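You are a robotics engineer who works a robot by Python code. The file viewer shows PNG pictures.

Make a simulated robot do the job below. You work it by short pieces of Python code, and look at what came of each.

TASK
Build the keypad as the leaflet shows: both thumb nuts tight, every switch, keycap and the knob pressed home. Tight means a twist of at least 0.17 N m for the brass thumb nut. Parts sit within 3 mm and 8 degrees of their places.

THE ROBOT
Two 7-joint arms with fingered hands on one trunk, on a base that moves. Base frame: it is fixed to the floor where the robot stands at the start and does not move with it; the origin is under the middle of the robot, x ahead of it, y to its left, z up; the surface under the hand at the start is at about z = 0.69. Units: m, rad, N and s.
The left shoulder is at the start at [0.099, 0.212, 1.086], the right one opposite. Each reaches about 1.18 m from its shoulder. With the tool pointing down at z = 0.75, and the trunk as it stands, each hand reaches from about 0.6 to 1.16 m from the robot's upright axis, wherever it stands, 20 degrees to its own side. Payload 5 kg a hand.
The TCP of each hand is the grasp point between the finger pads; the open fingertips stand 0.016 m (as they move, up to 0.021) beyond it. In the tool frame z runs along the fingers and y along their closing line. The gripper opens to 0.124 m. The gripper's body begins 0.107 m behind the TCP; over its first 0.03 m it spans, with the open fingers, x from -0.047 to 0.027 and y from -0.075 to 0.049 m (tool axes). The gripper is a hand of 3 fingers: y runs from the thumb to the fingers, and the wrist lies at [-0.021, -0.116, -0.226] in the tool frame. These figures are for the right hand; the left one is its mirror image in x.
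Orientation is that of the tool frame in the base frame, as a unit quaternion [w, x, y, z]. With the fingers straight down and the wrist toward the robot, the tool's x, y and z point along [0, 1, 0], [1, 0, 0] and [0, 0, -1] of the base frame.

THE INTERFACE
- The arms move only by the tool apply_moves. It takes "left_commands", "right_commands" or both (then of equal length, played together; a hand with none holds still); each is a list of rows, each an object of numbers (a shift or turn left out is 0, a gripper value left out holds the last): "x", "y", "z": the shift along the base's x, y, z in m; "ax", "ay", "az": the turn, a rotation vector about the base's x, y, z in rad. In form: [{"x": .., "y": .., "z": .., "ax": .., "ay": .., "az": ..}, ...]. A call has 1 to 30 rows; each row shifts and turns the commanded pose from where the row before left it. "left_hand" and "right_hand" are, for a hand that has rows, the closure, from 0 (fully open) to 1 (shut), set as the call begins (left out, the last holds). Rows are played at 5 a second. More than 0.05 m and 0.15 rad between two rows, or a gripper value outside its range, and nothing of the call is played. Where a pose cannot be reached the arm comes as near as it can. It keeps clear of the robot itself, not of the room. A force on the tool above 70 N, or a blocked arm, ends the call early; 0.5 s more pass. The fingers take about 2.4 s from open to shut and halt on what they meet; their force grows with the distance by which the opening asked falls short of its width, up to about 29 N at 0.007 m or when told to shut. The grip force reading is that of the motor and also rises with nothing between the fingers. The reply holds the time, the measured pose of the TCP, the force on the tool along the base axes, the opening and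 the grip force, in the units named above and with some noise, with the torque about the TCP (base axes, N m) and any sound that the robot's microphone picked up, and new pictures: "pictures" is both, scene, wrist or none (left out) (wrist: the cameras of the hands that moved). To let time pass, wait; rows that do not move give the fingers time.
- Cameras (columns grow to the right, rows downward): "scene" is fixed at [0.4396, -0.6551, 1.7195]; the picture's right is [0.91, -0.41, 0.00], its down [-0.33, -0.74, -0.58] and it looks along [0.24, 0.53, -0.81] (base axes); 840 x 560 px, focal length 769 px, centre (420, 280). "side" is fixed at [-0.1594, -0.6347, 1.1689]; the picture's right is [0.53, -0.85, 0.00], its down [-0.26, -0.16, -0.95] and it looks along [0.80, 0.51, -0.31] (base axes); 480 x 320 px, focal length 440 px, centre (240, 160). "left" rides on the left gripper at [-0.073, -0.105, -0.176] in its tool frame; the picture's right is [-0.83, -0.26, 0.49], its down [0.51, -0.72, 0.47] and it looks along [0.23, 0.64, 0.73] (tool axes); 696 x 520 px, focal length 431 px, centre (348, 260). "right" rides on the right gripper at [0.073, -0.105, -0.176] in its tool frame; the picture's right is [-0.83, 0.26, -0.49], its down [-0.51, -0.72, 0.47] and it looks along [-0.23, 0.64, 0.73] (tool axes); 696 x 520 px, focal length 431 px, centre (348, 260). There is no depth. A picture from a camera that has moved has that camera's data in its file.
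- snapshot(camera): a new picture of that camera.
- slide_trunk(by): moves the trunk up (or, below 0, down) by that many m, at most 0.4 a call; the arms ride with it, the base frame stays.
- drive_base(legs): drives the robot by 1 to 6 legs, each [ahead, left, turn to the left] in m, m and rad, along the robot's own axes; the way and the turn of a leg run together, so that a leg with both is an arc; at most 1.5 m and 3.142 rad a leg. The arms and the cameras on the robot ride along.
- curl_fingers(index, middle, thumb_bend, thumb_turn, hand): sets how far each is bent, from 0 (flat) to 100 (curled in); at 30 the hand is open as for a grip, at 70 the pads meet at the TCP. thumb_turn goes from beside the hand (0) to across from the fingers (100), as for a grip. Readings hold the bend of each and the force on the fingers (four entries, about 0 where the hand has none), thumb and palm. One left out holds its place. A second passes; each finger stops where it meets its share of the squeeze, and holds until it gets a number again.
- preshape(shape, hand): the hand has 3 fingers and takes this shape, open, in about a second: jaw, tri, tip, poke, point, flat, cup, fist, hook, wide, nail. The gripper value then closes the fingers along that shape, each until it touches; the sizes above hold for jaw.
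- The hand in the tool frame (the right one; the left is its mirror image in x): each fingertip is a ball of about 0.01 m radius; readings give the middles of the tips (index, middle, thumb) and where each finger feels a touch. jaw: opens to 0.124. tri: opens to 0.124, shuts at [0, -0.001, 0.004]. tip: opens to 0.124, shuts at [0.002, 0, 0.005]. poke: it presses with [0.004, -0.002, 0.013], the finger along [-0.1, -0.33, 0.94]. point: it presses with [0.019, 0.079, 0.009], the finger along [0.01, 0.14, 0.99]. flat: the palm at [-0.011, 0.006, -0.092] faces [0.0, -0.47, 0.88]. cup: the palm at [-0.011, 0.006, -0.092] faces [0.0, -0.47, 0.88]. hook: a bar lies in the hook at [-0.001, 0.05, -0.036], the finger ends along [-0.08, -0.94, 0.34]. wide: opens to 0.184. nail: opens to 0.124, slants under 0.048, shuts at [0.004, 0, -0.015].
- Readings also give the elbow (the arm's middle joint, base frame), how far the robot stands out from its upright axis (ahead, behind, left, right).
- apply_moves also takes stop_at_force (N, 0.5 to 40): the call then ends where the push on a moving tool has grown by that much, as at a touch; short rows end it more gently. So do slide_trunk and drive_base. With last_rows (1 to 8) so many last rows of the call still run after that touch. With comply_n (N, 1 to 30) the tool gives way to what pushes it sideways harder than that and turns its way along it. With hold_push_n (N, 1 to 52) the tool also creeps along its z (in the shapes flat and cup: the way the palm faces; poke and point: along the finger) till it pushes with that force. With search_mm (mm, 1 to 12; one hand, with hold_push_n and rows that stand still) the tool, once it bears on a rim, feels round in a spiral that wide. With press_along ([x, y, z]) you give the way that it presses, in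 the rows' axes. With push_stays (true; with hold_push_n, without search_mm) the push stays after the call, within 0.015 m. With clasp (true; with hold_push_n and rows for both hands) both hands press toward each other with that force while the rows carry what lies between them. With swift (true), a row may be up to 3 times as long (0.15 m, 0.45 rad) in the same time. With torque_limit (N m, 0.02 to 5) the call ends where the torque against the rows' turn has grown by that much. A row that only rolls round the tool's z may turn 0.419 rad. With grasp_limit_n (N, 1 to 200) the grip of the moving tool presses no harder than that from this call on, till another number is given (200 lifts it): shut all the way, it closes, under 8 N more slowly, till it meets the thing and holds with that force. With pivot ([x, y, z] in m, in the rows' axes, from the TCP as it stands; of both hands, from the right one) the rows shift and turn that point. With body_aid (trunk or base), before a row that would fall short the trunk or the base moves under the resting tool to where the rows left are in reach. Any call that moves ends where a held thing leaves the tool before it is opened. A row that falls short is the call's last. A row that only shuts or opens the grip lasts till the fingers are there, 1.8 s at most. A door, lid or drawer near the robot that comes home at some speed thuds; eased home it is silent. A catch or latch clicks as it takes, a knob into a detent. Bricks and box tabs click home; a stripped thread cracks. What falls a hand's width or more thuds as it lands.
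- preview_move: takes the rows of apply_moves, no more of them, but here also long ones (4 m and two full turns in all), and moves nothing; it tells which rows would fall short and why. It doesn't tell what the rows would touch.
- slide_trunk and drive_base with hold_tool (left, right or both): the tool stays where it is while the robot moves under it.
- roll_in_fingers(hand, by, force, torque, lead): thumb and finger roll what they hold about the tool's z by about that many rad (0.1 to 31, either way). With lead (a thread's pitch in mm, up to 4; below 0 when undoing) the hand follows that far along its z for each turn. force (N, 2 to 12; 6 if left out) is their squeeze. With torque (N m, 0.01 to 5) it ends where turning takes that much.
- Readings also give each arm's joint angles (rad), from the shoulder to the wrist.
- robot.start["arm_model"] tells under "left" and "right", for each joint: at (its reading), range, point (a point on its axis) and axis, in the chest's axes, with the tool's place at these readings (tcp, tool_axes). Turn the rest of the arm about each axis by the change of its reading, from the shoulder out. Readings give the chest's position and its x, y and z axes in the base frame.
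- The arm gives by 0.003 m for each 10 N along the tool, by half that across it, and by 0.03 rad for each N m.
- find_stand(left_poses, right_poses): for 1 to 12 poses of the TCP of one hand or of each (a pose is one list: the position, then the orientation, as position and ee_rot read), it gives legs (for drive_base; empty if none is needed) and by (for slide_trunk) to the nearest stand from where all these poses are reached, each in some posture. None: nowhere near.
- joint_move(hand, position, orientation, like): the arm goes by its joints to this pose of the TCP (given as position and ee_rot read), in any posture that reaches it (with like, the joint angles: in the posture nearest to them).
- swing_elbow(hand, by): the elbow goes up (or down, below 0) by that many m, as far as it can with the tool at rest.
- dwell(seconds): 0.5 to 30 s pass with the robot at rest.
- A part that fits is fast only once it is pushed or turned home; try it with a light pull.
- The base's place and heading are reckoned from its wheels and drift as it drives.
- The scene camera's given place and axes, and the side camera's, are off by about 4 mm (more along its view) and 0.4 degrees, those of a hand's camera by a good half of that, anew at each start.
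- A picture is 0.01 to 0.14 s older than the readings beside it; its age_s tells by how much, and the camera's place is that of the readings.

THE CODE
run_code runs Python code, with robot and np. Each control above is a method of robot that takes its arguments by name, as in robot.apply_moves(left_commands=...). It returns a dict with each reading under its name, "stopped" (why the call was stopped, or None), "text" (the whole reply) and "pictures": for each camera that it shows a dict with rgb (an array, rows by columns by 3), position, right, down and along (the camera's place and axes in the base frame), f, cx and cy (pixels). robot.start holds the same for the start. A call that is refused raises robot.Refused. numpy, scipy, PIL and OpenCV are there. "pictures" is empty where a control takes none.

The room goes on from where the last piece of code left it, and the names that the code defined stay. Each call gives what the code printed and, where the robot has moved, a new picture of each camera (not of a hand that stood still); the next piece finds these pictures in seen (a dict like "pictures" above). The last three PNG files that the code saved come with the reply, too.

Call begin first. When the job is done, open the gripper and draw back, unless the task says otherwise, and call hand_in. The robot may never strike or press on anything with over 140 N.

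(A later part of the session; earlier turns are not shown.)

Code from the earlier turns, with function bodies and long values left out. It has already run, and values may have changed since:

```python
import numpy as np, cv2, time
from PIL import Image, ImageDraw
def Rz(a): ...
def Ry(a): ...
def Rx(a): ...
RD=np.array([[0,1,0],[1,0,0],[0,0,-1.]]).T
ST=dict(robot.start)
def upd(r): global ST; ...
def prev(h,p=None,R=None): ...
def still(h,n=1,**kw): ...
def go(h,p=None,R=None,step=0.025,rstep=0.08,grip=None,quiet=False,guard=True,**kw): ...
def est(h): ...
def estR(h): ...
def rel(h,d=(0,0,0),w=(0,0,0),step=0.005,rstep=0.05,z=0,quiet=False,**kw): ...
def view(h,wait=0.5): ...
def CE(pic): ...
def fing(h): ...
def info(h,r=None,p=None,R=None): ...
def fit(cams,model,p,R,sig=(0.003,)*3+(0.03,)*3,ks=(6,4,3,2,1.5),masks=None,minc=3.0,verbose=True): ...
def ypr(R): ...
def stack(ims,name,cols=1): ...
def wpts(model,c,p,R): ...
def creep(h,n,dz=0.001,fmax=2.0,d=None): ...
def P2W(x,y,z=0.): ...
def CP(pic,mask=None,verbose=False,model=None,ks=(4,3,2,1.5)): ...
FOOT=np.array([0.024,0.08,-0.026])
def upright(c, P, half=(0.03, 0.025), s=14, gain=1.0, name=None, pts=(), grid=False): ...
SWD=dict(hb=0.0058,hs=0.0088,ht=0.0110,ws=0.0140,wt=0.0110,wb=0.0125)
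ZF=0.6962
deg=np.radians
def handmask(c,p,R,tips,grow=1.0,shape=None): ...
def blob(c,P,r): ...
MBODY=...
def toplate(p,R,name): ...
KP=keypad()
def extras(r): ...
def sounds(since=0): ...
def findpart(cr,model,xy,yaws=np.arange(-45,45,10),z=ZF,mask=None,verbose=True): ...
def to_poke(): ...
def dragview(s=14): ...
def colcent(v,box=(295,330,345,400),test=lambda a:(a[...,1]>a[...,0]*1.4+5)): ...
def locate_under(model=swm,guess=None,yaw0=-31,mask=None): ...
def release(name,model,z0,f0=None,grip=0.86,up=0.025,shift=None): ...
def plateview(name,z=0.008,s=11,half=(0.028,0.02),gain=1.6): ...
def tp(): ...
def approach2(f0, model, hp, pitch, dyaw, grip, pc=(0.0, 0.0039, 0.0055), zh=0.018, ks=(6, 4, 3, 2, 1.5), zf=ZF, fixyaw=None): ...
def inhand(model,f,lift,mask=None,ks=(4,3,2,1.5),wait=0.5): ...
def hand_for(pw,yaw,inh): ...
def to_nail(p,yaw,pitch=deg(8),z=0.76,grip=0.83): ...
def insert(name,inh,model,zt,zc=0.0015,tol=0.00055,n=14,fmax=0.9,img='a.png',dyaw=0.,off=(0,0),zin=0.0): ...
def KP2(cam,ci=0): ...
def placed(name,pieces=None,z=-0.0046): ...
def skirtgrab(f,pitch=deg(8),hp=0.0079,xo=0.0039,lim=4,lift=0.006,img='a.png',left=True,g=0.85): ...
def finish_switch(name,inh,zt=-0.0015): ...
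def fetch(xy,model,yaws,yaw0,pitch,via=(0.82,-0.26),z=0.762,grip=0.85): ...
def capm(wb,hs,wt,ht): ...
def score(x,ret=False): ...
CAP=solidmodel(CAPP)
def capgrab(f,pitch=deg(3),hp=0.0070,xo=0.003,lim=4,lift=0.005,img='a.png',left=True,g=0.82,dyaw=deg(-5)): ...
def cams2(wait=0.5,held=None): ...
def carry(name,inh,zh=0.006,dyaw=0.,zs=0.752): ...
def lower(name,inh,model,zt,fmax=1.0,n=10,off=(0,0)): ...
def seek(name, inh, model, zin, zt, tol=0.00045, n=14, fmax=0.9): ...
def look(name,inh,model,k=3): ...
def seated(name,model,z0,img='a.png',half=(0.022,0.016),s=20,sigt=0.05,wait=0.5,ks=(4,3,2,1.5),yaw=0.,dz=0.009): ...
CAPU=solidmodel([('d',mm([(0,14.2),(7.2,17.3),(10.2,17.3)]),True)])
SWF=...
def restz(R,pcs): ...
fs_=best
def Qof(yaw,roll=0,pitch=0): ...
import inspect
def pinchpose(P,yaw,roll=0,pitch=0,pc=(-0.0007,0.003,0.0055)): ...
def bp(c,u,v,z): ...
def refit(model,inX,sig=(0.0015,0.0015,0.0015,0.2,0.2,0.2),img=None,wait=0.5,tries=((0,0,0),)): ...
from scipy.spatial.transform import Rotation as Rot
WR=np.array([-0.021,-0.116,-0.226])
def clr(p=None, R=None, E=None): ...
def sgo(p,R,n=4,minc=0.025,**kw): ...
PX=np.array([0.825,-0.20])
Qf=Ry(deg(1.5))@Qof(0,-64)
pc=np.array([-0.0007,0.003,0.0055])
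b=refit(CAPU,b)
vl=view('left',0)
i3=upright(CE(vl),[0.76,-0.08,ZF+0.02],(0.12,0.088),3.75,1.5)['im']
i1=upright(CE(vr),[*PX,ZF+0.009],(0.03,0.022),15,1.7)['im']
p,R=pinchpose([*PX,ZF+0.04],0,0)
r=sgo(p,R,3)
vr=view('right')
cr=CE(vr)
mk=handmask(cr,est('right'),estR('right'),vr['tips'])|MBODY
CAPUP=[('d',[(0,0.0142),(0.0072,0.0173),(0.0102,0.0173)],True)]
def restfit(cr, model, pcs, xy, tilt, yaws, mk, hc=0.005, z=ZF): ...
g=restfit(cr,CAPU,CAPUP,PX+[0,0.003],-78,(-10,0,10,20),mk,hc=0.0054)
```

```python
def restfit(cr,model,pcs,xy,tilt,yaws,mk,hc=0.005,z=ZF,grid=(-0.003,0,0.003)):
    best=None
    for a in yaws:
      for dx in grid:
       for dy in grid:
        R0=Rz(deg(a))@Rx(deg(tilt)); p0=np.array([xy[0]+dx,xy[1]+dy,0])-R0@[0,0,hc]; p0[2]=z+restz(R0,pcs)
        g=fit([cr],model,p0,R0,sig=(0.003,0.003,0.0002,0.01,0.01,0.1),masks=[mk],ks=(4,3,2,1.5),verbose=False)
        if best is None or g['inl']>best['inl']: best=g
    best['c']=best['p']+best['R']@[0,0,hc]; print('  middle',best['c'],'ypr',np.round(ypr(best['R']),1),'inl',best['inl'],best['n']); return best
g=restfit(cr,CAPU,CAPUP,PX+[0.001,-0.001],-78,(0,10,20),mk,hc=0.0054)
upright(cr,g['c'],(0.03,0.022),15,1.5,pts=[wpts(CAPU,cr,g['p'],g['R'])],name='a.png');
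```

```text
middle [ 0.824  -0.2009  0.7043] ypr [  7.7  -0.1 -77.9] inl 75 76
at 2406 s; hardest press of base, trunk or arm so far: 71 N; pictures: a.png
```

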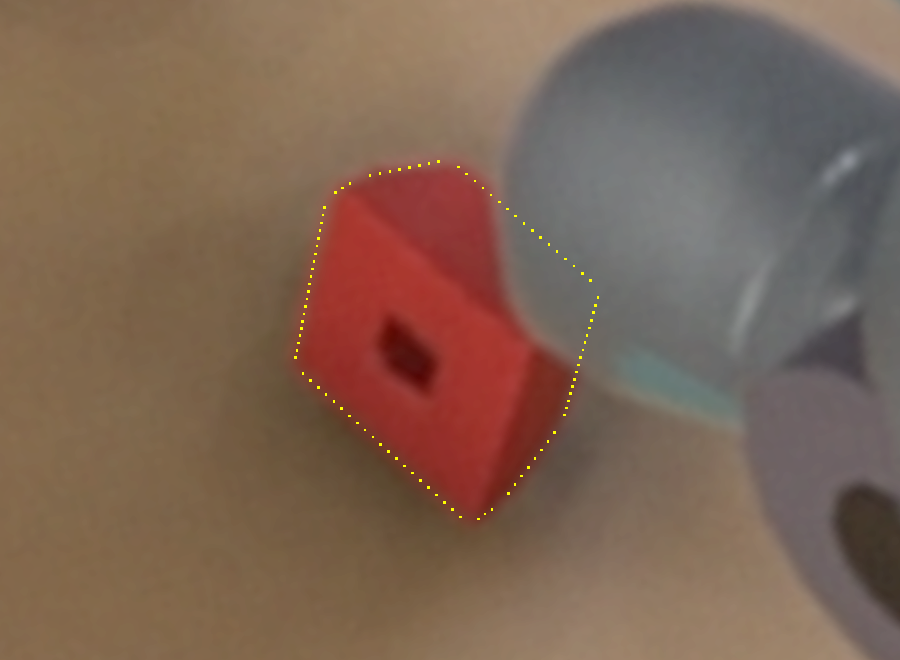

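```python
PCB_=(-0.0007,0.0043,0.0150)
def sidepose(g,h,roll=5,ax=0.0013):
    ya=ypr(g['R'])[0]; P=g['c']+Rz(deg(ya))@[0,ax,0]; P[2]=ZF+h
    return pinchpose(P,ya-4.5,roll,0,pc=PCB_)
p,R=sidepose(g,0.034); r=sgo(p,R,1,step=0.005,stop_at_force=2,grip=0.78)
p,R=sidepose(g,0.024); r=sgo(p,R,1,step=0.004,stop_at_force=2)
vr=view('right'); cr=CE(vr); mk=handmask(cr,est('right'),estR('right'),vr['tips'])|MBODY
g2=restfit(cr,CAPU,CAPUP,g['c'],-78,(ypr(g['R'])[0],),mk,hc=0.0054,grid=(0,))
if g2['inl']>0.7*g2['n']: g=g2
p,R=sidepose(g,0.0142); r=sgo(p,R,1,step=0.002,stop_at_force=1.5); info('right'); fing('right')
still('right',3,grip=0.81); vr=view('right'); i1=upright(CE(vr),g['c'],(0.03,0.022),15,1.5)['im']; p0=est('right')
r=still('right',8,grip=1.0,grasp_limit_n=3.5); info('right',r); fing('right')
Qh=estR('right')@RD.T; b=dict(p=Qh.T@(g['p']-p0),R=Qh.T@g['R'])
if min(ST['right_finger forces'][0],ST['right_finger forces'][4])>1.5: rel('right',(0,0,0.008),step=0.002,quiet=True); fing('right')
b=refit(CAPU,b,sig=(0.001,0.001,0.001,0.1,0.1,0.1)); stack([i1]+b['ims'],'a.png',2)
```

```text
stage 1 gap to cover 0.064 table 0.168 elbow [0.4285, -0.562, 1.0934] 
  stage 1 gap to cover 0.055 table 0.158 elbow [0.4334, -0.5578, 1.0843] 
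  middle [ 0.8249 -0.2009  0.7043] ypr [  6.   -0.1 -77.6] inl 50 75
  stage 1 gap to cover 0.047 table 0.148 elbow [0.4333, -0.5588, 1.0801] 
R t=2410.6 p=[ 0.8248 -0.203   0.694 ] est=[ 0.8247 -0.2026  0.6948] F=[-0.2, -0.6, 0.0] T=[-0.01, 0.01, -0.02] gap=0.0263 gf=0.0 elz=1.08
  tips [[0.0044, 0.0227, -0.0138], [-0.013, -0.0043, -0.0565], [0.002, -0.0254, -0.0156]] forces [0.0, 0.1, 0.0, 0.0, 0.0, 0.0] gap 0.0263 gf 0.0
R t=2414.5 p=[ 0.8248 -0.203   0.6938] est=[ 0.8247 -0.2026  0.6948] F=[0.7, 0.4, -0.2] T=[-0.01, 0.02, -0.05] gap=0.0133 gf=3.8 elz=1.08 |left_mean force: [-0.12, -0.24, 0.21] |right_mean force: [0.15, 0.03, 0.02] |right_touch: [[0.0046, 0.0078, -0.0157], None, [0.0034, -0.0108, -0.016]] |hardest press of base, trunk or arm so far: 71 N |stops so far: 1
  tips [[0.0046, 0.0157, -0.014], [-0.0134, -0.0033, -0.0655], [0.0024, -0.019, -0.0171]] forces [2.9, 0.1, 0.0, 0.0, 2.9, 0.0] gap 0.0133 gf 3.8
  tips [[0.0046, 0.0157, -0.014], [-0.0134, -0.0033, -0.0655], [0.0024, -0.019, -0.0171]] forces [2.9, 0.0, 0.1, 0.0, 2.9, 0.0] gap 0.0133 gf 3.2
  in hand [-0.  -2.4  8.8] [  4.3   1.7 -78.3] axis [-0.12  0.95  0.29] inl 49 49
at 2416 s; hardest press of base, trunk or arm so far: 71 N; pictures: scene, right, side, a.png
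```

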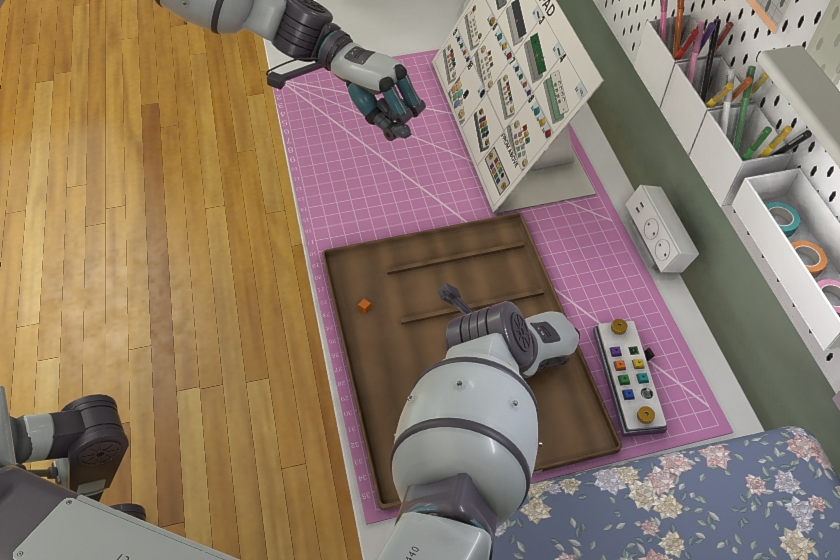

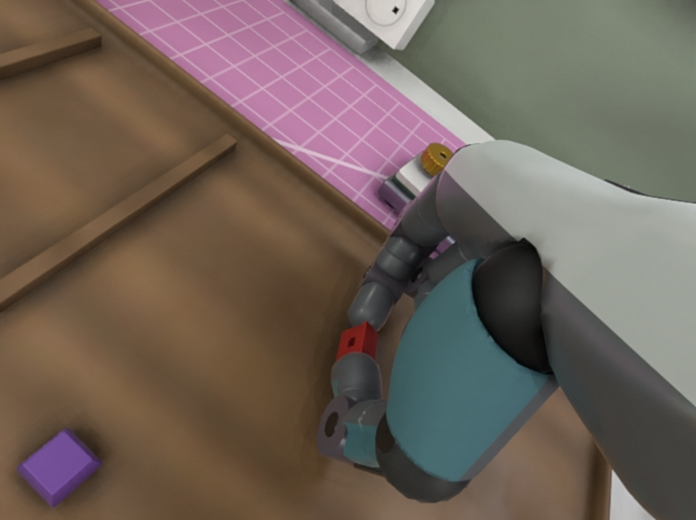

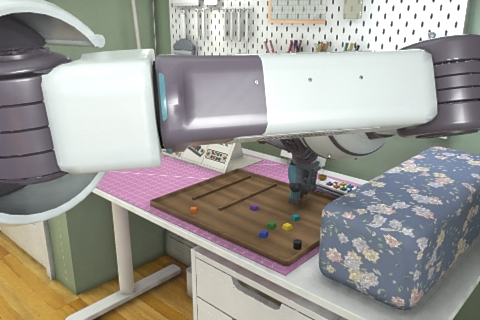

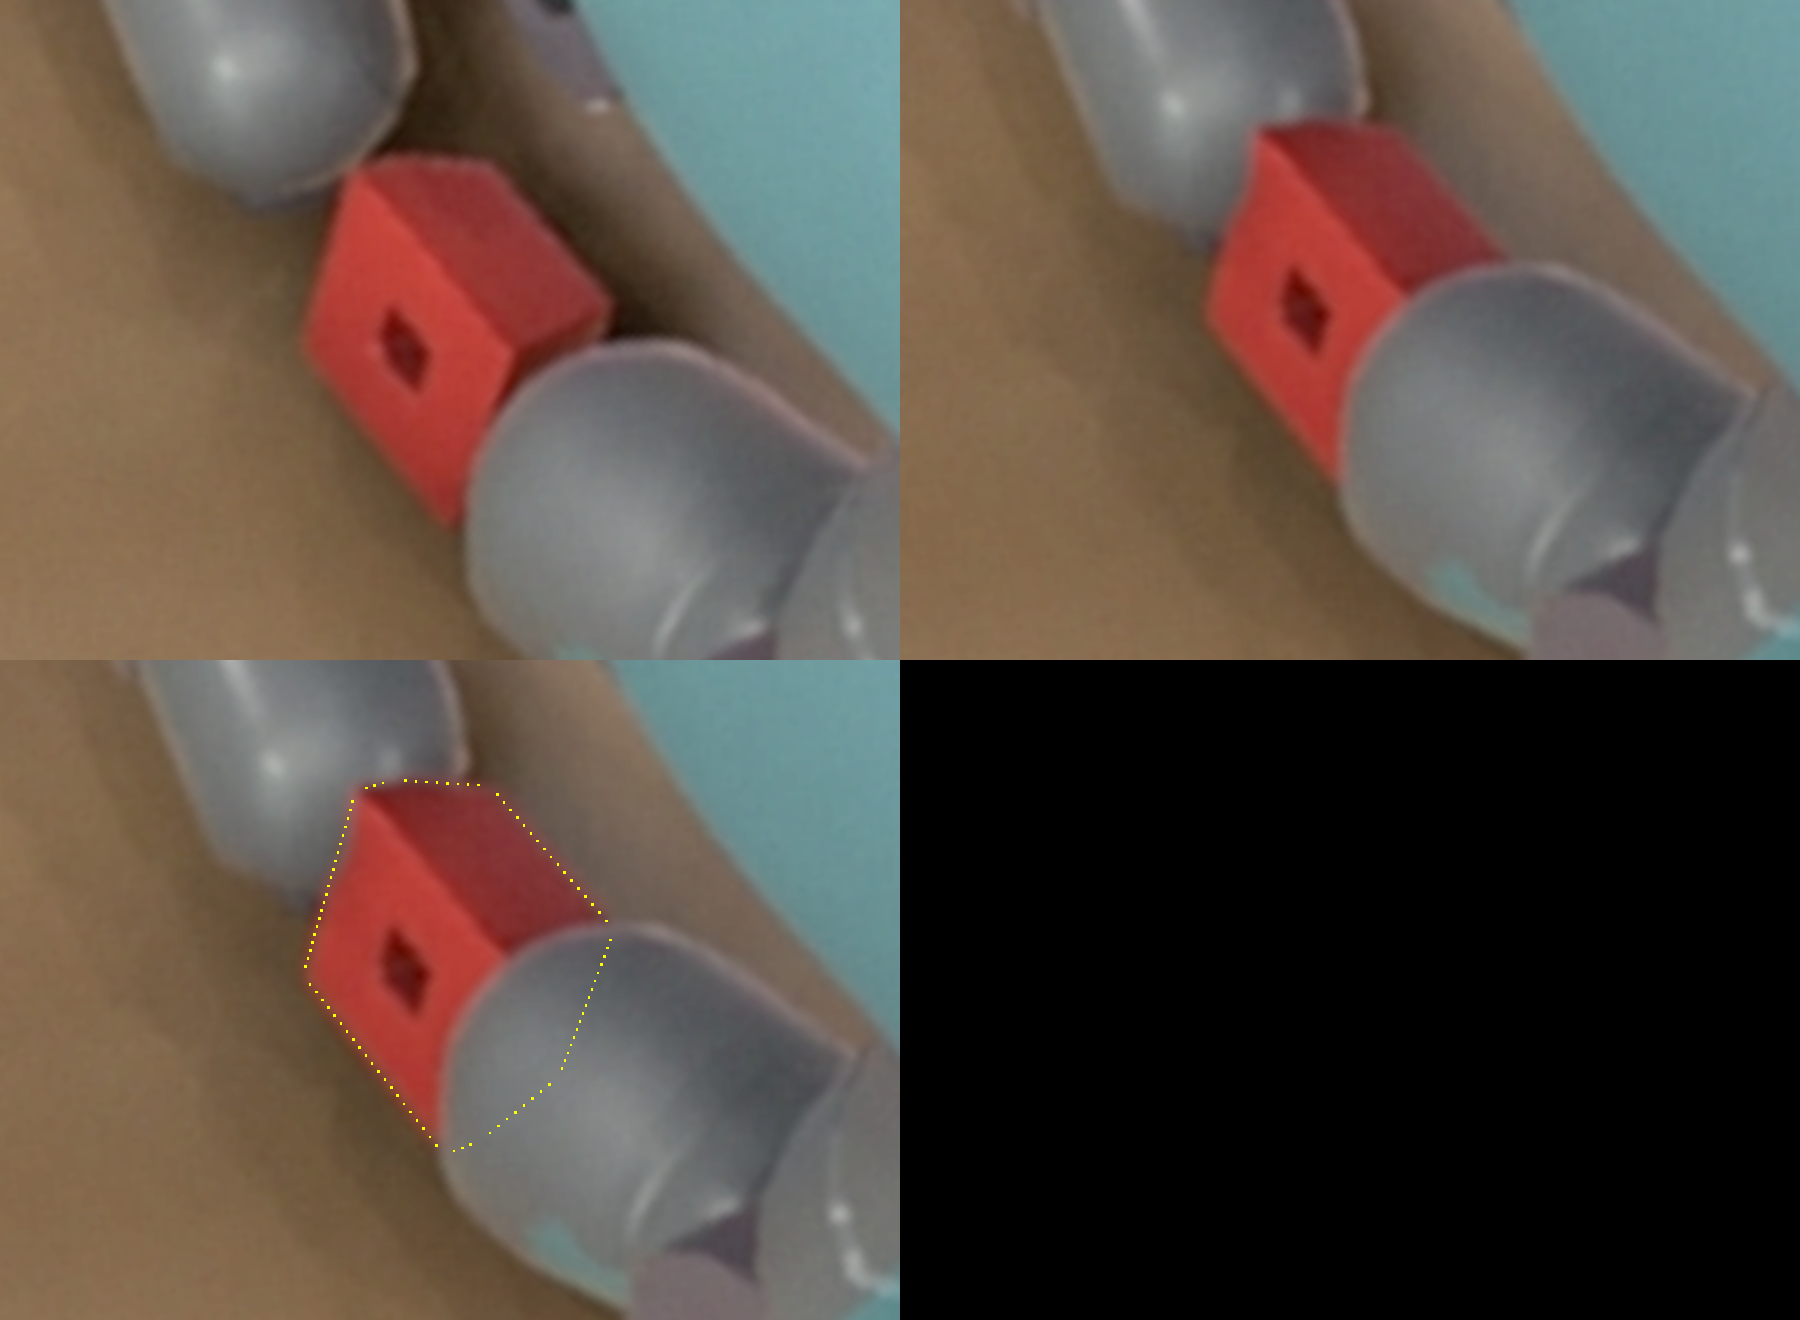

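```python
PY=np.array([0.825,-0.222])
def lowest(g,pcs): return g['p'][2]-restz(g['R'],pcs)-ZF
rel('right',(0,0,0.015),step=0.004,quiet=True)
Qf=Ry(deg(1.0))@Qof(0,-60); pcb=np.array(PCB_)
r=sgo(np.array([*PY,ZF+0.035])-Qf@pcb,Qf@RD,4,stop_at_force=3); fing('right')
b=refit(CAPU,b,sig=(0.001,0.001,0.001,0.1,0.1,0.1)); print('over floor',lowest(b['g'],CAPUP)); ims=b['ims']
if r and b['g']['R'][2,2]<-0.62:
    r=go('right',np.array([*PY,ZF+0.0175])-Qf@pcb,Qf@RD,step=0.003,stop_at_force=1.5)
    if not r['stopped']: F=creep('right',4,dz=0.001,fmax=0.5)
    b=refit(CAPU,b,sig=(0.001,0.001,0.001,0.1,0.1,0.1)); print('over floor',lowest(b['g'],CAPUP)); ims=ims+b['ims']
stack(ims,'a.png',2)
```

```text
stage 1 gap to cover 0.093 table 0.177 elbow [0.4628, -0.5238, 1.1083] 
  stage 2 gap to cover 0.122 table 0.165 elbow [0.4977, -0.478, 1.1269] 
  stage 3 gap to cover 0.140 table 0.134 elbow [0.5318, -0.4264, 1.1295] 
  stage 4 gap to cover 0.151 table 0.091 elbow [0.5521, -0.3787, 1.1084] 
  tips [[0.0046, 0.0157, -0.014], [-0.0134, -0.0033, -0.0655], [0.0024, -0.019, -0.0171]] forces [2.9, 0.1, 0.0, 0.0, 2.8, 0.0] gap 0.0133 gf 3.2
  in hand [-0.1 -2.5  8.8] [  4.5   2.4 -80.5] axis [-0.09  0.63 -0.77] inl 47 50
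over floor 0.023711613130422804
R t=2427.1 p=[ 0.8237 -0.2375  0.7103] est=[ 0.825  -0.2373  0.71  ] F=[1.0, -0.1, 0.8] T=[0.01, 0.01, 0.0] gap=0.0133 gf=3.7 elz=1.10 eR=[-0.002, 0.0, 0.003] |right_touch: [[0.0053, 0.0086, -0.0152], None, [0.0042, -0.0099, -0.0155]] |hardest press of base, trunk or arm so far: 71 N |stops so far: 1
   z=0.7097 F [-0.11  0.   -0.21] gap 0.0133 []
   z=0.7086 F [-0.31  0.   -0.26] gap 0.0133 []
   z=0.7077 F [-0.54  0.19  0.21] gap 0.0133 []
   z=0.7069 F [-0.2   0.16  0.52] gap 0.0133 []
  in hand [-0.5 -2.7  8.9] [  3.5   2.6 -74.7] axis [-0.06  0.71 -0.7 ] inl 44 50
over floor 0.00338648432758315
at 2432 s; hardest press of base, trunk or arm so far: 71 N; pictures: scene, right, side, a.png
```

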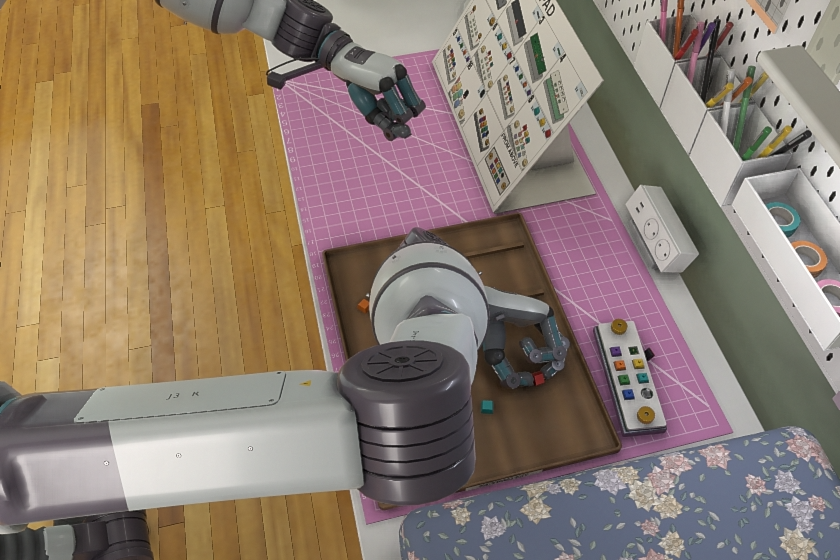

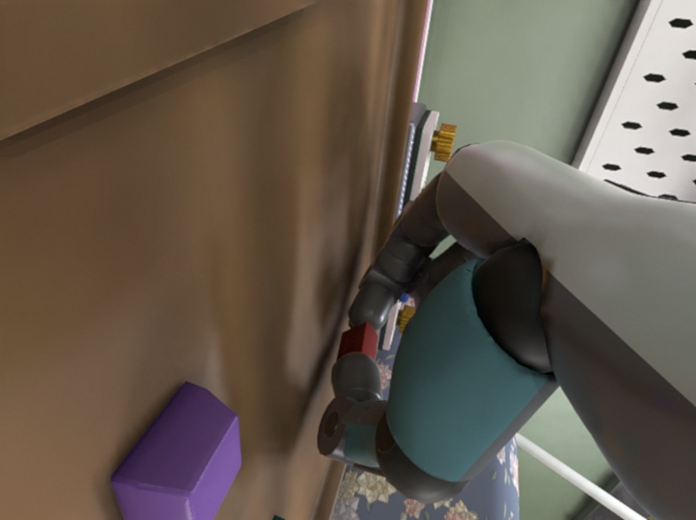

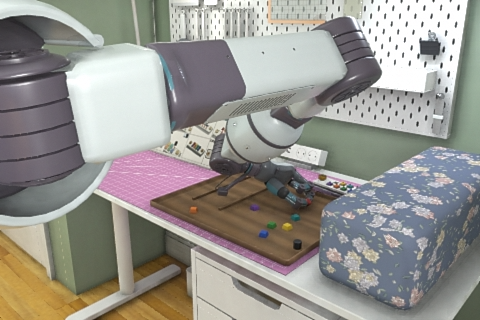

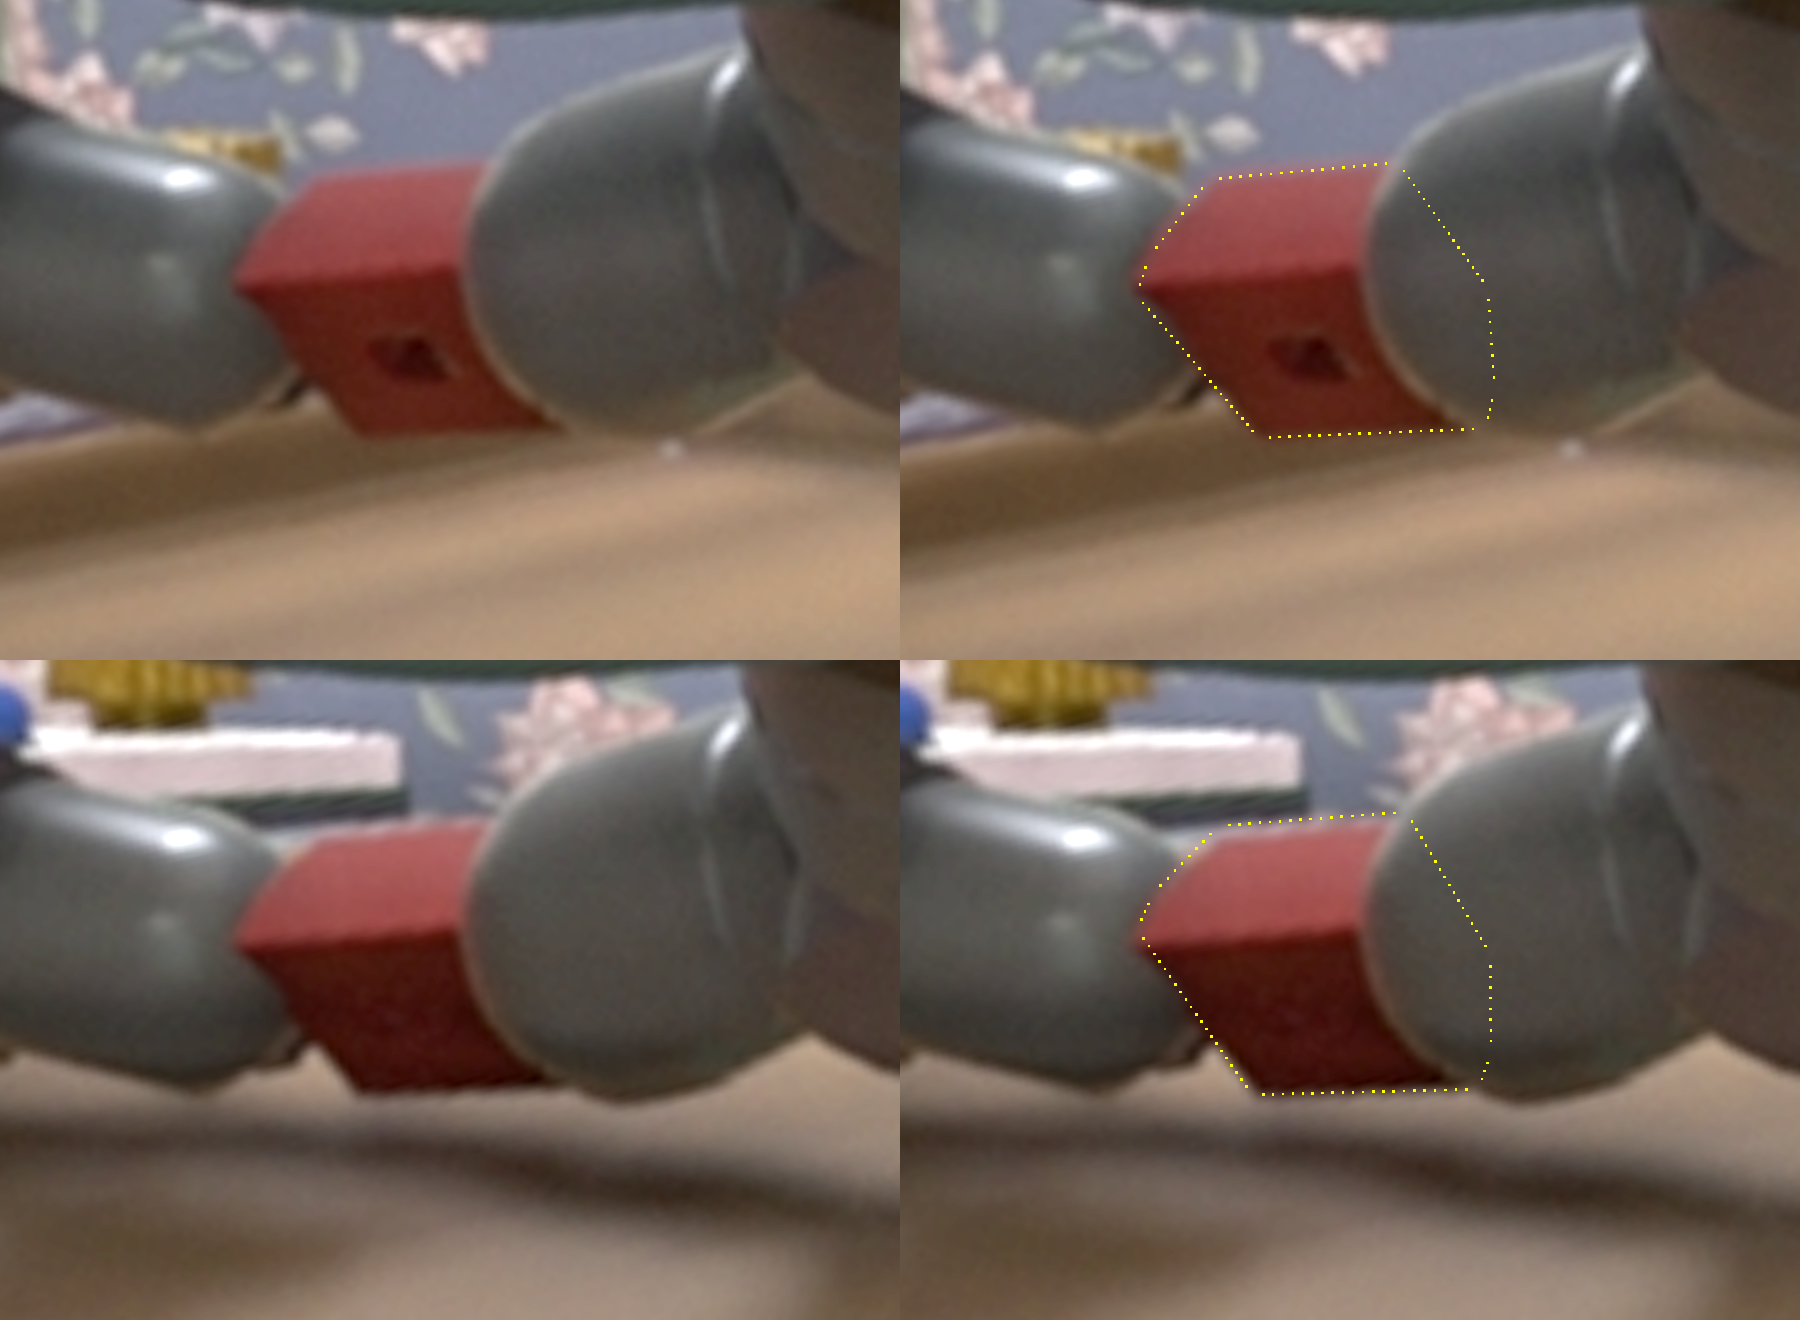

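```python
r=still('right',5,grip=0.76); fing('right'); print(extras(r))
vr=view('right'); i1=upright(CE(vr),[*PY,ZF+0.009],(0.03,0.022),15,1.7)['im']
rel('right',(0,0,0.025),step=0.004,quiet=True)
p,R=pinchpose([*PY,ZF+0.06],0,0); r=sgo(p,R,3)
vr=view('right'); cr=CE(vr); mk=handmask(cr,est('right'),estR('right'),vr['tips'])|MBODY
fred=findpart(cr,CAP,PY+[0,-0.002],[-10,0,10,20],mask=mk)
stack([i1,upright(cr,fred['p']+[0,0,0.005],(0.03,0.022),15,1.5,pts=[wpts(CAP,cr,fred['p'],fred['R'])])['im']],'a.png',2)
```

```text
tips [[0.004, 0.0254, -0.0143], [-0.0132, -0.0037, -0.057], [0.0036, -0.027, -0.0177]] forces [0.0, 0.0, 0.0, 0.0, 0.0, 0.1] gap 0.0291 gf 0.0
[('hardest press of base, trunk or arm so far', '71 N'), ('stops so far', 1)]
  stage 1 gap to cover 0.130 table 0.156 elbow [0.5142, -0.4547, 1.1139] 
  stage 2 gap to cover 0.111 table 0.195 elbow [0.4703, -0.5187, 1.107] 
  stage 3 gap to cover 0.086 table 0.206 elbow [0.4262, -0.5684, 1.0838] 
  part [ 0.8234 -0.2219  0.6962] yaw -7.8 inl 98 98
at 2442 s; hardest press of base, trunk or arm so far: 71 N; pictures: scene, right, side, a.png
```

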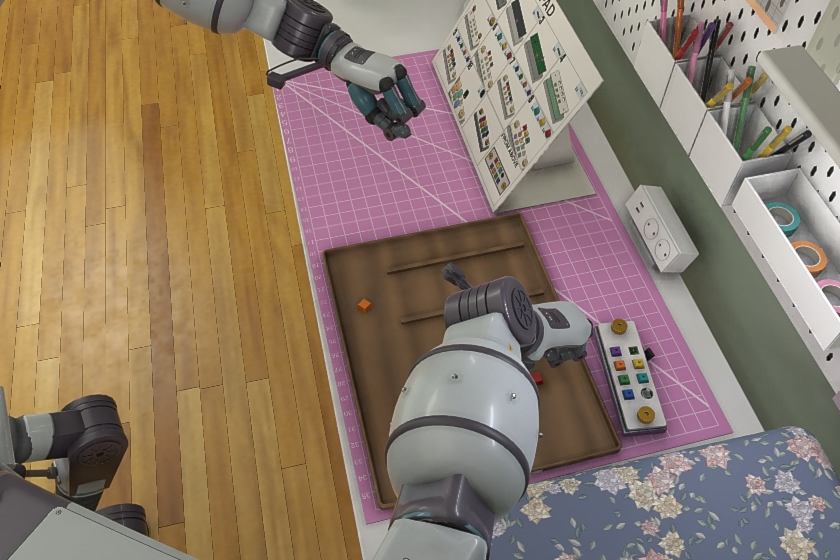

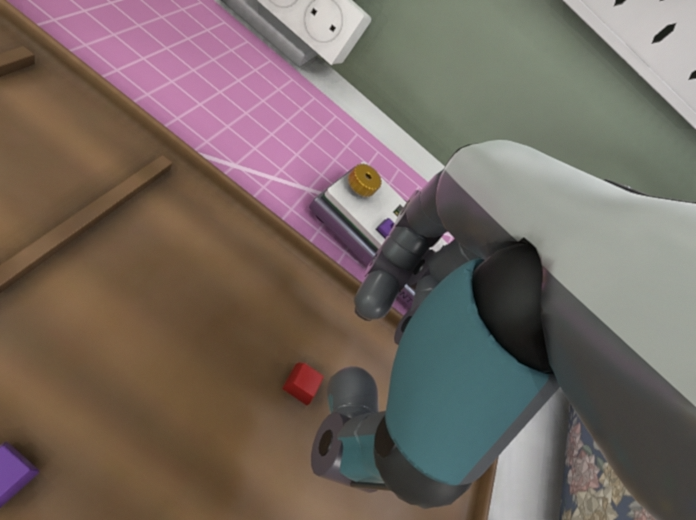

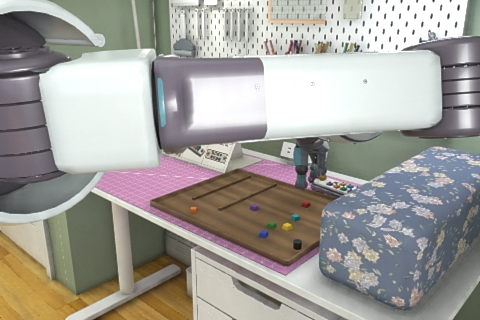

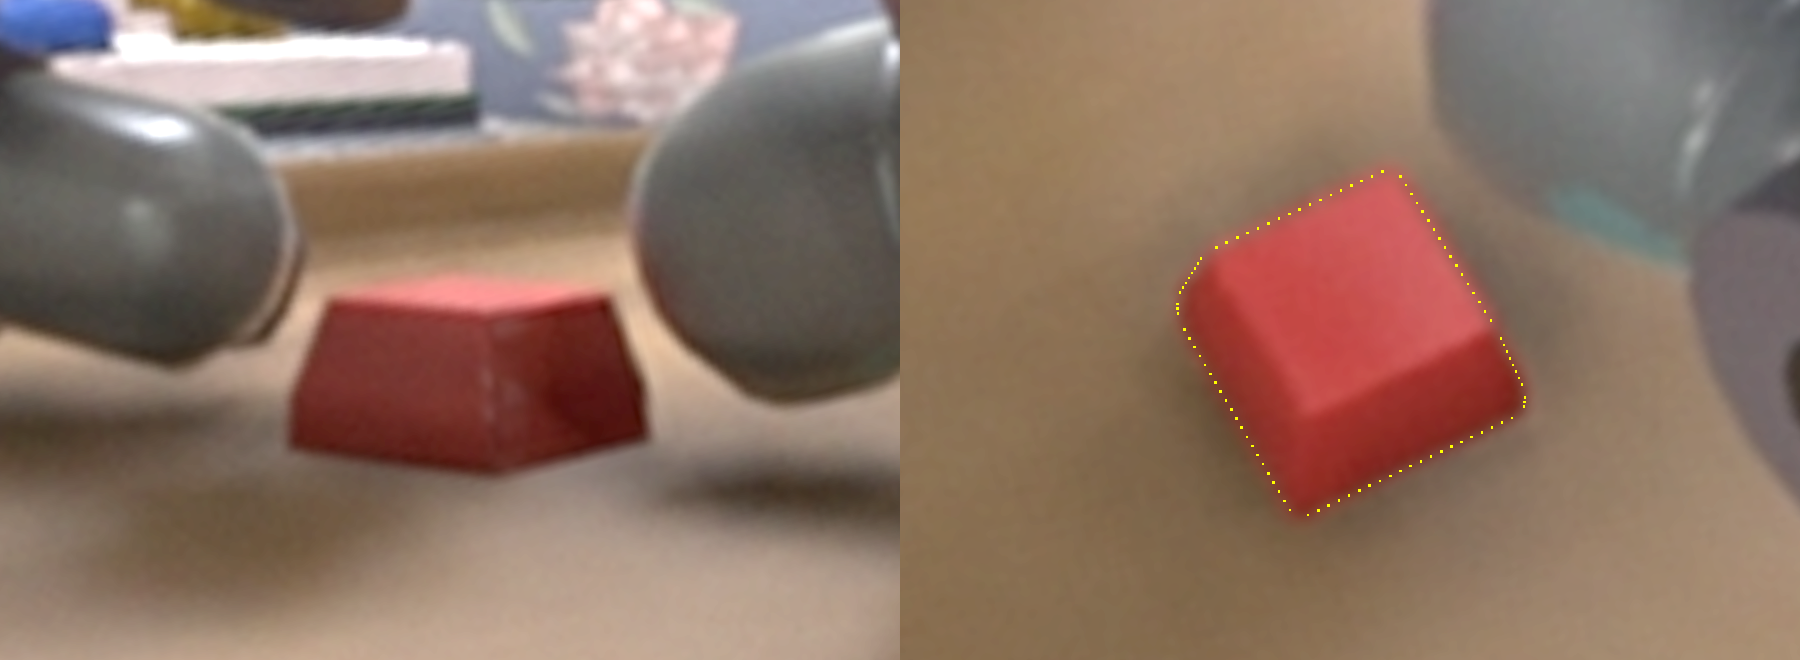

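```python
def tri(obs):
    A=[];B=[]
    for c,u,v in obs:
        d=np.array(c['along'])+np.array(c['right'])*(u-c['cx'])/c['f']+np.array(c['down'])*(v-c['cy'])/c['f']; d/=np.linalg.norm(d); M=np.eye(3)-np.outer(d,d); A.append(M); B.append(M@np.array(c['position']))
    x,res,_,_=np.linalg.lstsq(np.vstack(A),np.concatenate(B),rcond=None); return np.round(x,3),np.round(np.sqrt(res),4)
SD=robot.start['pictures']['side']; SC=robot.start['pictures']['scene']
stack([Image.fromarray(np.asarray(SD['rgb'])[40:130,320:460]).resize((840,540),Image.LANCZOS),Image.fromarray(np.asarray(SC['rgb'])[150:360,680:840]).resize((640,840),Image.LANCZOS)],'a.png',2)
print(tri([(SC,733,209),(SD,347,68)]))
print(robot.start['arm_model']['right']['range'])
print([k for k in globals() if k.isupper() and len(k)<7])
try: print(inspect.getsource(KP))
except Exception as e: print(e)
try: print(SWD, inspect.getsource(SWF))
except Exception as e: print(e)
```

```text
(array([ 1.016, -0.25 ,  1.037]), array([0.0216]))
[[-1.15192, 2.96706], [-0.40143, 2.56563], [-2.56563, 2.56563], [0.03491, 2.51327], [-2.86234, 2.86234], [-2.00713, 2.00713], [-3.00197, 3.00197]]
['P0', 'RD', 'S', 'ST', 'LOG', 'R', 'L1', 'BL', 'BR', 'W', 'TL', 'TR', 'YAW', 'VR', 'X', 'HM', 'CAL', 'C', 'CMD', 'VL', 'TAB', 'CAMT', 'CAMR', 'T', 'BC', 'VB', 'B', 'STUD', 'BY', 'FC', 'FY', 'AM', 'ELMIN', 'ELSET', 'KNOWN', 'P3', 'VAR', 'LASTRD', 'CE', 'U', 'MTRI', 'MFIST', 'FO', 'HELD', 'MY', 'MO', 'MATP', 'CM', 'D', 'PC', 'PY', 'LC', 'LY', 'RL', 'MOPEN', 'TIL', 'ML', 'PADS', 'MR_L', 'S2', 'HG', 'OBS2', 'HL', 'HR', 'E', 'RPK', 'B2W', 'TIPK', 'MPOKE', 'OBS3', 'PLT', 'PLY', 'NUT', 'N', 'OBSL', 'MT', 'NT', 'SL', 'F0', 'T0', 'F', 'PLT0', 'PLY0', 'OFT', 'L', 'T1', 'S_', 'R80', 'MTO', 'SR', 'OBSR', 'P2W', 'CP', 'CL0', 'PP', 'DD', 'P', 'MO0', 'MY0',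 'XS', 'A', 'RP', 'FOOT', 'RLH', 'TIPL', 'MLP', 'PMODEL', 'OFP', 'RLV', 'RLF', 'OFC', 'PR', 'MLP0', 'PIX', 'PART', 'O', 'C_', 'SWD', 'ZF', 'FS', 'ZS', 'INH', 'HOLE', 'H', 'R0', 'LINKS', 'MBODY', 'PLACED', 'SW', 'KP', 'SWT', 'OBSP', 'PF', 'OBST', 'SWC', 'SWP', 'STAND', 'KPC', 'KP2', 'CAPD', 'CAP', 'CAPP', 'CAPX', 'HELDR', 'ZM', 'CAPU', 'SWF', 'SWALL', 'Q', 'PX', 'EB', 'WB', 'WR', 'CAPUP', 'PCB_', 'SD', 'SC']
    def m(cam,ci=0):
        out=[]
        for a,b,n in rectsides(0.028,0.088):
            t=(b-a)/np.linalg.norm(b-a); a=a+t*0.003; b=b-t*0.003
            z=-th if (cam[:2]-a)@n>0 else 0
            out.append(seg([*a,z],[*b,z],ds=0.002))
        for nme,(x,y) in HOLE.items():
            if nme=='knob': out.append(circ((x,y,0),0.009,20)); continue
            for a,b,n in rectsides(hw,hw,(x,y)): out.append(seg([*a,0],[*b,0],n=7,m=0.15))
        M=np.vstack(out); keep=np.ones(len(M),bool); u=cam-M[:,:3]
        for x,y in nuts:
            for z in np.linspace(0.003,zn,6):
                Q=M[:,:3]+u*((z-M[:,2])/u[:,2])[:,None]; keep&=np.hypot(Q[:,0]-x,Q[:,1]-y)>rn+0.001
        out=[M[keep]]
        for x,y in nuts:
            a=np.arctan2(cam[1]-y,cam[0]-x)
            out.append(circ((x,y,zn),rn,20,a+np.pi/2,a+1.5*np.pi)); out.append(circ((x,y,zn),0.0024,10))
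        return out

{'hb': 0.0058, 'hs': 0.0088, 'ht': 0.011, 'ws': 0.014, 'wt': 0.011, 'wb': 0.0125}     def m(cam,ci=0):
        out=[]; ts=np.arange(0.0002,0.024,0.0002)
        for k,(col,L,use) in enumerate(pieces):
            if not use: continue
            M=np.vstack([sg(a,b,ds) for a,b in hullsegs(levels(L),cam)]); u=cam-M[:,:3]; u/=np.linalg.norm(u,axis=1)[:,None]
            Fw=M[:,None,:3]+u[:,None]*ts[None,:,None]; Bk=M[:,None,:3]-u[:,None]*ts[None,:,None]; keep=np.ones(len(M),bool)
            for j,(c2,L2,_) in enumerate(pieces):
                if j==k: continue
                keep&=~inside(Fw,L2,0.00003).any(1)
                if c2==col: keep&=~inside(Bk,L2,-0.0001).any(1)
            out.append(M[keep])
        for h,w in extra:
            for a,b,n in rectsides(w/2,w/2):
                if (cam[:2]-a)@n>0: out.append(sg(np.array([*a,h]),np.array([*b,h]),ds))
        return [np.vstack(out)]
at 2442 s; hardest press of base, trunk or arm so far: 71 N; pictures: a.png
```

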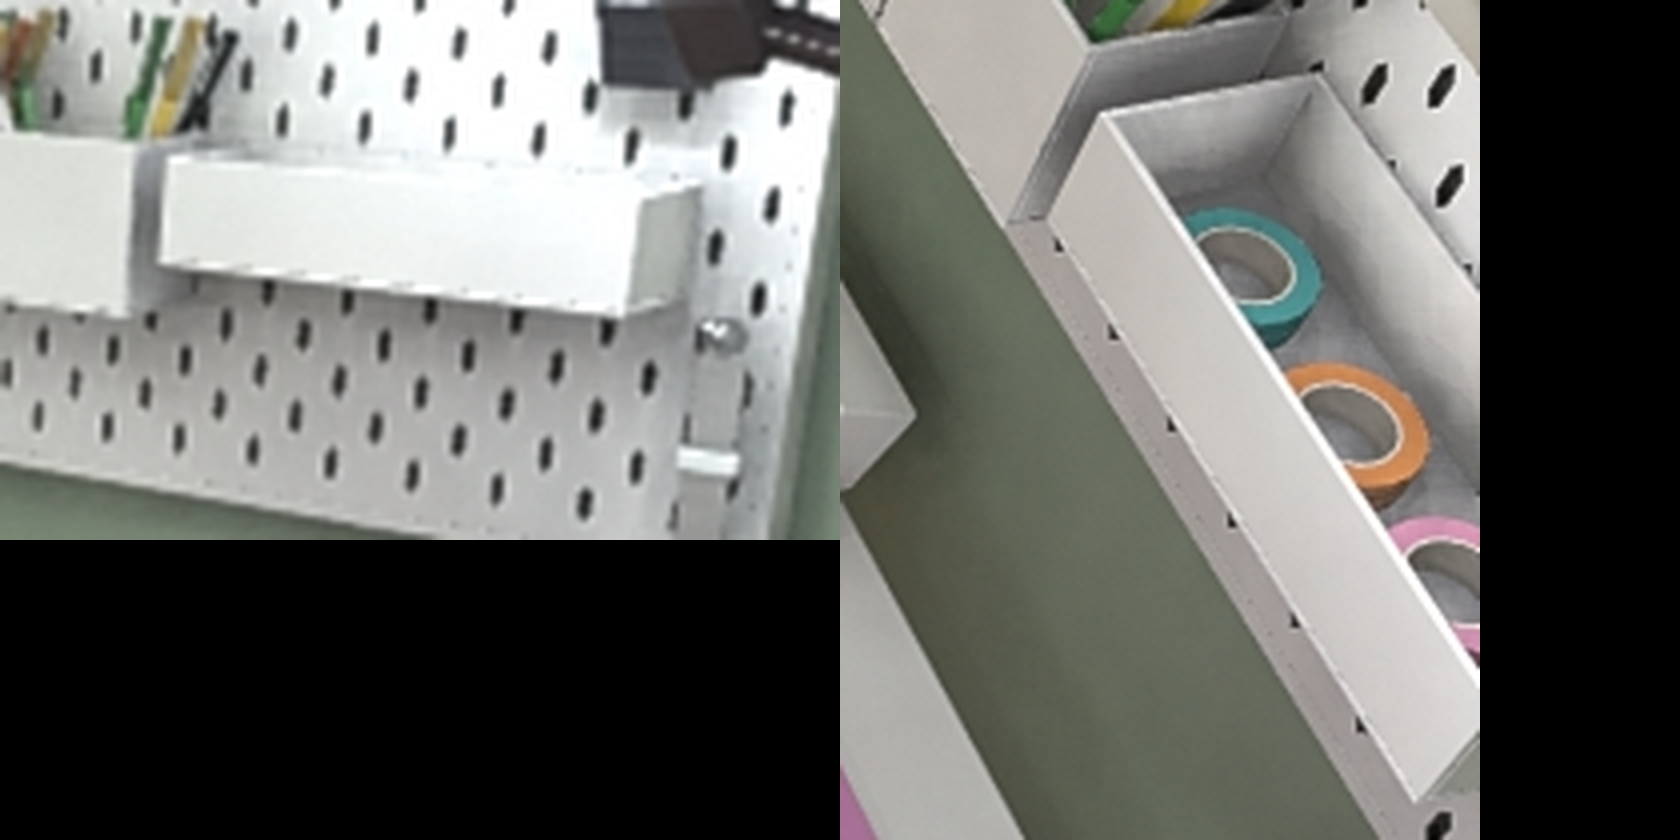

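```python
b1=tri([(SC,732.5,204.2),(SD,347,84.2)]); b2=tri([(SC,823.7,350),(SD,424.2,93)]); print(b1,b2)
for ya,ro in ((72,0),(72,-5),(72,-10)):
    p,R=pinchpose(P2W(0.045,0.036,-0.012),ya,ro,pc=PCB_); W_=p+R@WR; print(ya,ro,np.round(p,3),np.round(W_,3),clr(p,R,[0.55,-0.41,1.03])); prev('right',p,R)
print(FOOT if 'FOOT' in globals() else None)
```

```text
(array([ 1.061, -0.228,  0.989]), array([0.0068])) (array([ 1.019, -0.442,  0.989]), array([0.0062]))
72 0 [ 1.01  -0.259  0.691] [ 0.994 -0.376  0.917] (np.float64(0.033), np.float64(0.147), array([ 0.994, -0.376,  0.917]))
every row is in reach
right fingertips at the last pose, as now bent (base frame): [[1.014, -0.234, 0.705], [1.022, -0.267, 0.748], [1.0, -0.283, 0.708]]
72 -5 [ 1.011 -0.259  0.691] [ 0.976 -0.37   0.918] (np.float64(0.035), np.float64(0.148), array([ 0.976, -0.37 ,  0.918]))
every row is in reach
right fingertips at the last pose, as now bent (base frame): [[1.014, -0.234, 0.705], [1.018, -0.266, 0.75], [0.999, -0.283, 0.708]]
72 -10 [ 1.012 -0.26   0.692] [ 0.959 -0.364  0.918] (np.float64(0.036), np.float64(0.148), array([ 0.959, -0.364,  0.918]))
every row is in reach
right fingertips at the last pose, as now bent (base frame): [[1.015, -0.234, 0.705], [1.015, -0.264, 0.75], [1.0, -0.283, 0.708]]
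[ 0.024  0.08  -0.026]
at 2442 s; hardest press of base, trunk or arm so far: 71 N; pictures: scene, side
```

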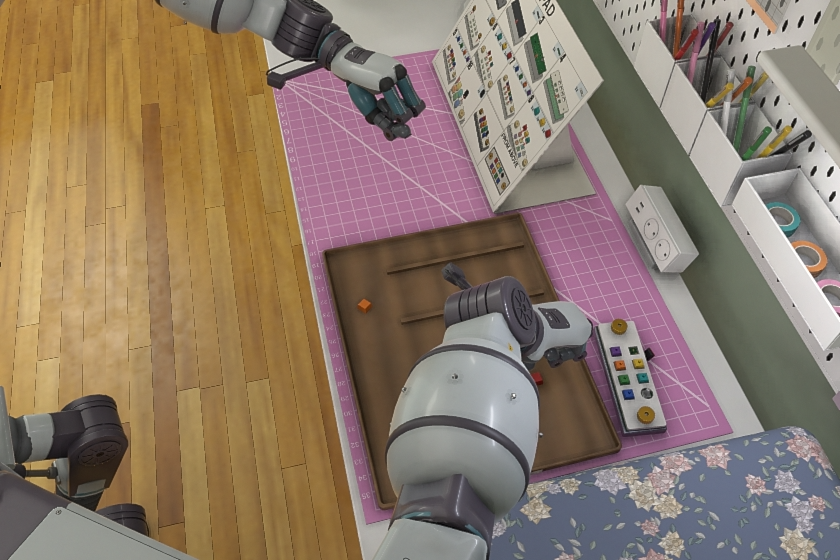

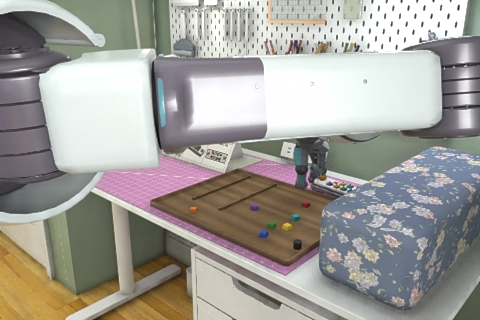

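```python
def clr(p=None,R=None,E=None):
    # least gap of the right forearm to the flowered cover, to the table, and of the wrist to the wall bin
    p=est('right') if p is None else p; R=estR('right') if R is None else R; E=np.array(ST['right_elbow'] if E is None else E)
    W=p+R@WR; u=(E-W)/np.linalg.norm(E-W); out=[]; tab=[]
    for s,r in ((0,0.06),(0.05,0.06),(0.1,0.078),(0.15,0.085),(0.2,0.078),(0.27,0.06),(0.35,0.065),(0.43,0.075)):
        q=W+u*s; dy=max(0,(q[1]+0.372+0.19*(q[0]-0.53))*0.982); dz=max(0,q[2]-0.845); dx=max(0,0.49-q[0])
        out.append(np.sqrt(dx*dx+dy*dy+dz*dz)-r); tab.append(q[2]-r-0.71)
    bx=max(0,(1.061+0.196*(W[1]+0.228)-W[0])*0.981); bn=np.hypot(bx,max(0,0.989-W[2]))-0.055
    return round(min(out),3),round(min(tab),3),round(bn,3),np.round(W,3)
def sgo(p,R,n=4,minc=0.022,**kw):
    p0,R0=est('right'),estR('right'); w=Rot.from_matrix(R@R0.T).as_rotvec(); r=None
    for i in range(1,n+1):
        pi=p0+(np.asarray(p)-p0)*i/n; Ri=Rot.from_rotvec(w*i/n).as_matrix()@R0
        c=clr(pi,Ri)
        if min(c[:3])<minc: print('  next stage too near',c); return None
        r=go('right',pi,Ri,quiet=True,**{'step':0.012,'rstep':0.07,**kw}); c=clr()
        print('  stage',i,'gap to cover %.3f table %.3f bin %.3f'%c[:3],'elbow',ST['right_elbow'],r['stopped'] or '')
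        if r['stopped'] or min(c[:3])<minc: return None
    return r
sgo([0.84,-0.23,0.785],Qof(0)@RD,1)
upd(robot.preshape(shape='tip',hand='right')); still('right',8,grip=0.78,grasp_limit_n=3); fing('right')
r=sgo([0.94,-0.25,0.775],Qof(78,-18)@RD,4,stop_at_force=4)
if r:
    p,R=pinchpose(P2W(0.045,0.036,0.027),78,-15,pc=(0,0.003,-0.004)); r=sgo(p,R,2,stop_at_force=3)
info('right')
vr=view('right'); cr=CE(vr); mk=handmask(cr,est('right'),estR('right'),vr['tips'])|MBODY
cp=CP(vr,mask=mk|blob(cr,fs_['p'],0.012),verbose=True)
g=fit([cp],SWF,fs_['p'],fs_['R'],sig=(0.002,0.002,0.0005,0.05,0.05,0.1),masks=[mk]); print(toplate(g['p'],g['R'],'red'))
upright(cp,fs_['p'],(0.045,0.035),14,1.5,name='a.png',pts=[wpts(SWF,cp,g['p'],g['R'])]);
```

```text
stage 1 gap to cover 0.114 table 0.242 bin 0.271 elbow [0.4236, -0.5624, 1.0992] 
  tips [[0.0015, 0.0236, 0.0051], [-0.0132, -0.0037, -0.057], [-0.0005, -0.0247, 0.004]] forces [0.0, 0.0, 0.1, 0.0, 0.1, 0.0] gap 0.0287 gf 0.0
  stage 1 gap to cover 0.108 table 0.235 bin 0.241 elbow [0.4238, -0.5672, 1.0999] 
  stage 2 gap to cover 0.105 table 0.230 bin 0.203 elbow [0.4318, -0.5566, 1.1051] 
  stage 3 gap to cover 0.095 table 0.227 bin 0.160 elbow [0.444, -0.5479, 1.0814] 
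  stage 4 gap to cover 0.087 table 0.222 bin 0.110 elbow [0.4641, -0.5246, 1.056] 
  stage 1 gap to cover 0.076 table 0.211 bin 0.071 elbow [0.4892, -0.493, 1.0455] 
  stage 2 gap to cover 0.065 table 0.197 bin 0.033 elbow [0.5146, -0.4504, 1.0291] 
R t=2457.5 p=[ 1.0082 -0.2584  0.7477] est=[ 1.0077 -0.2584  0.749 ] F=[-0.3, -0.2, 0.2] T=[0.0, 0.01, -0.04] gap=0.0287 gf=0.0 elz=1.03
  fit p [ 0.9513 -0.2784  0.718 ] ypr [-18.08   0.02   0.01] dx [-0.3 -0.4  0.   0.3  0.3  5. ] inl 512/550 med 0.13 sd [0.06 0.06 0.15 1.43 1.69 0.67]
  fit p [ 0.9973 -0.2561  0.7036] ypr [178.32  53.72 179.1 ] dx [ 0.3  0.3  0.  31.8 45.2 10.7] inl 72/82 med 0.18 sd [ 0.4   0.28  0.49 28.63 33.86 28.54]
(array([ 22.47,  -0.76, -14.41]), array([-163.3,   53.7,  179.1]))
at 2458 s; hardest press of base, trunk or arm so far: 71 N; pictures: scene, right, side, a.png
```

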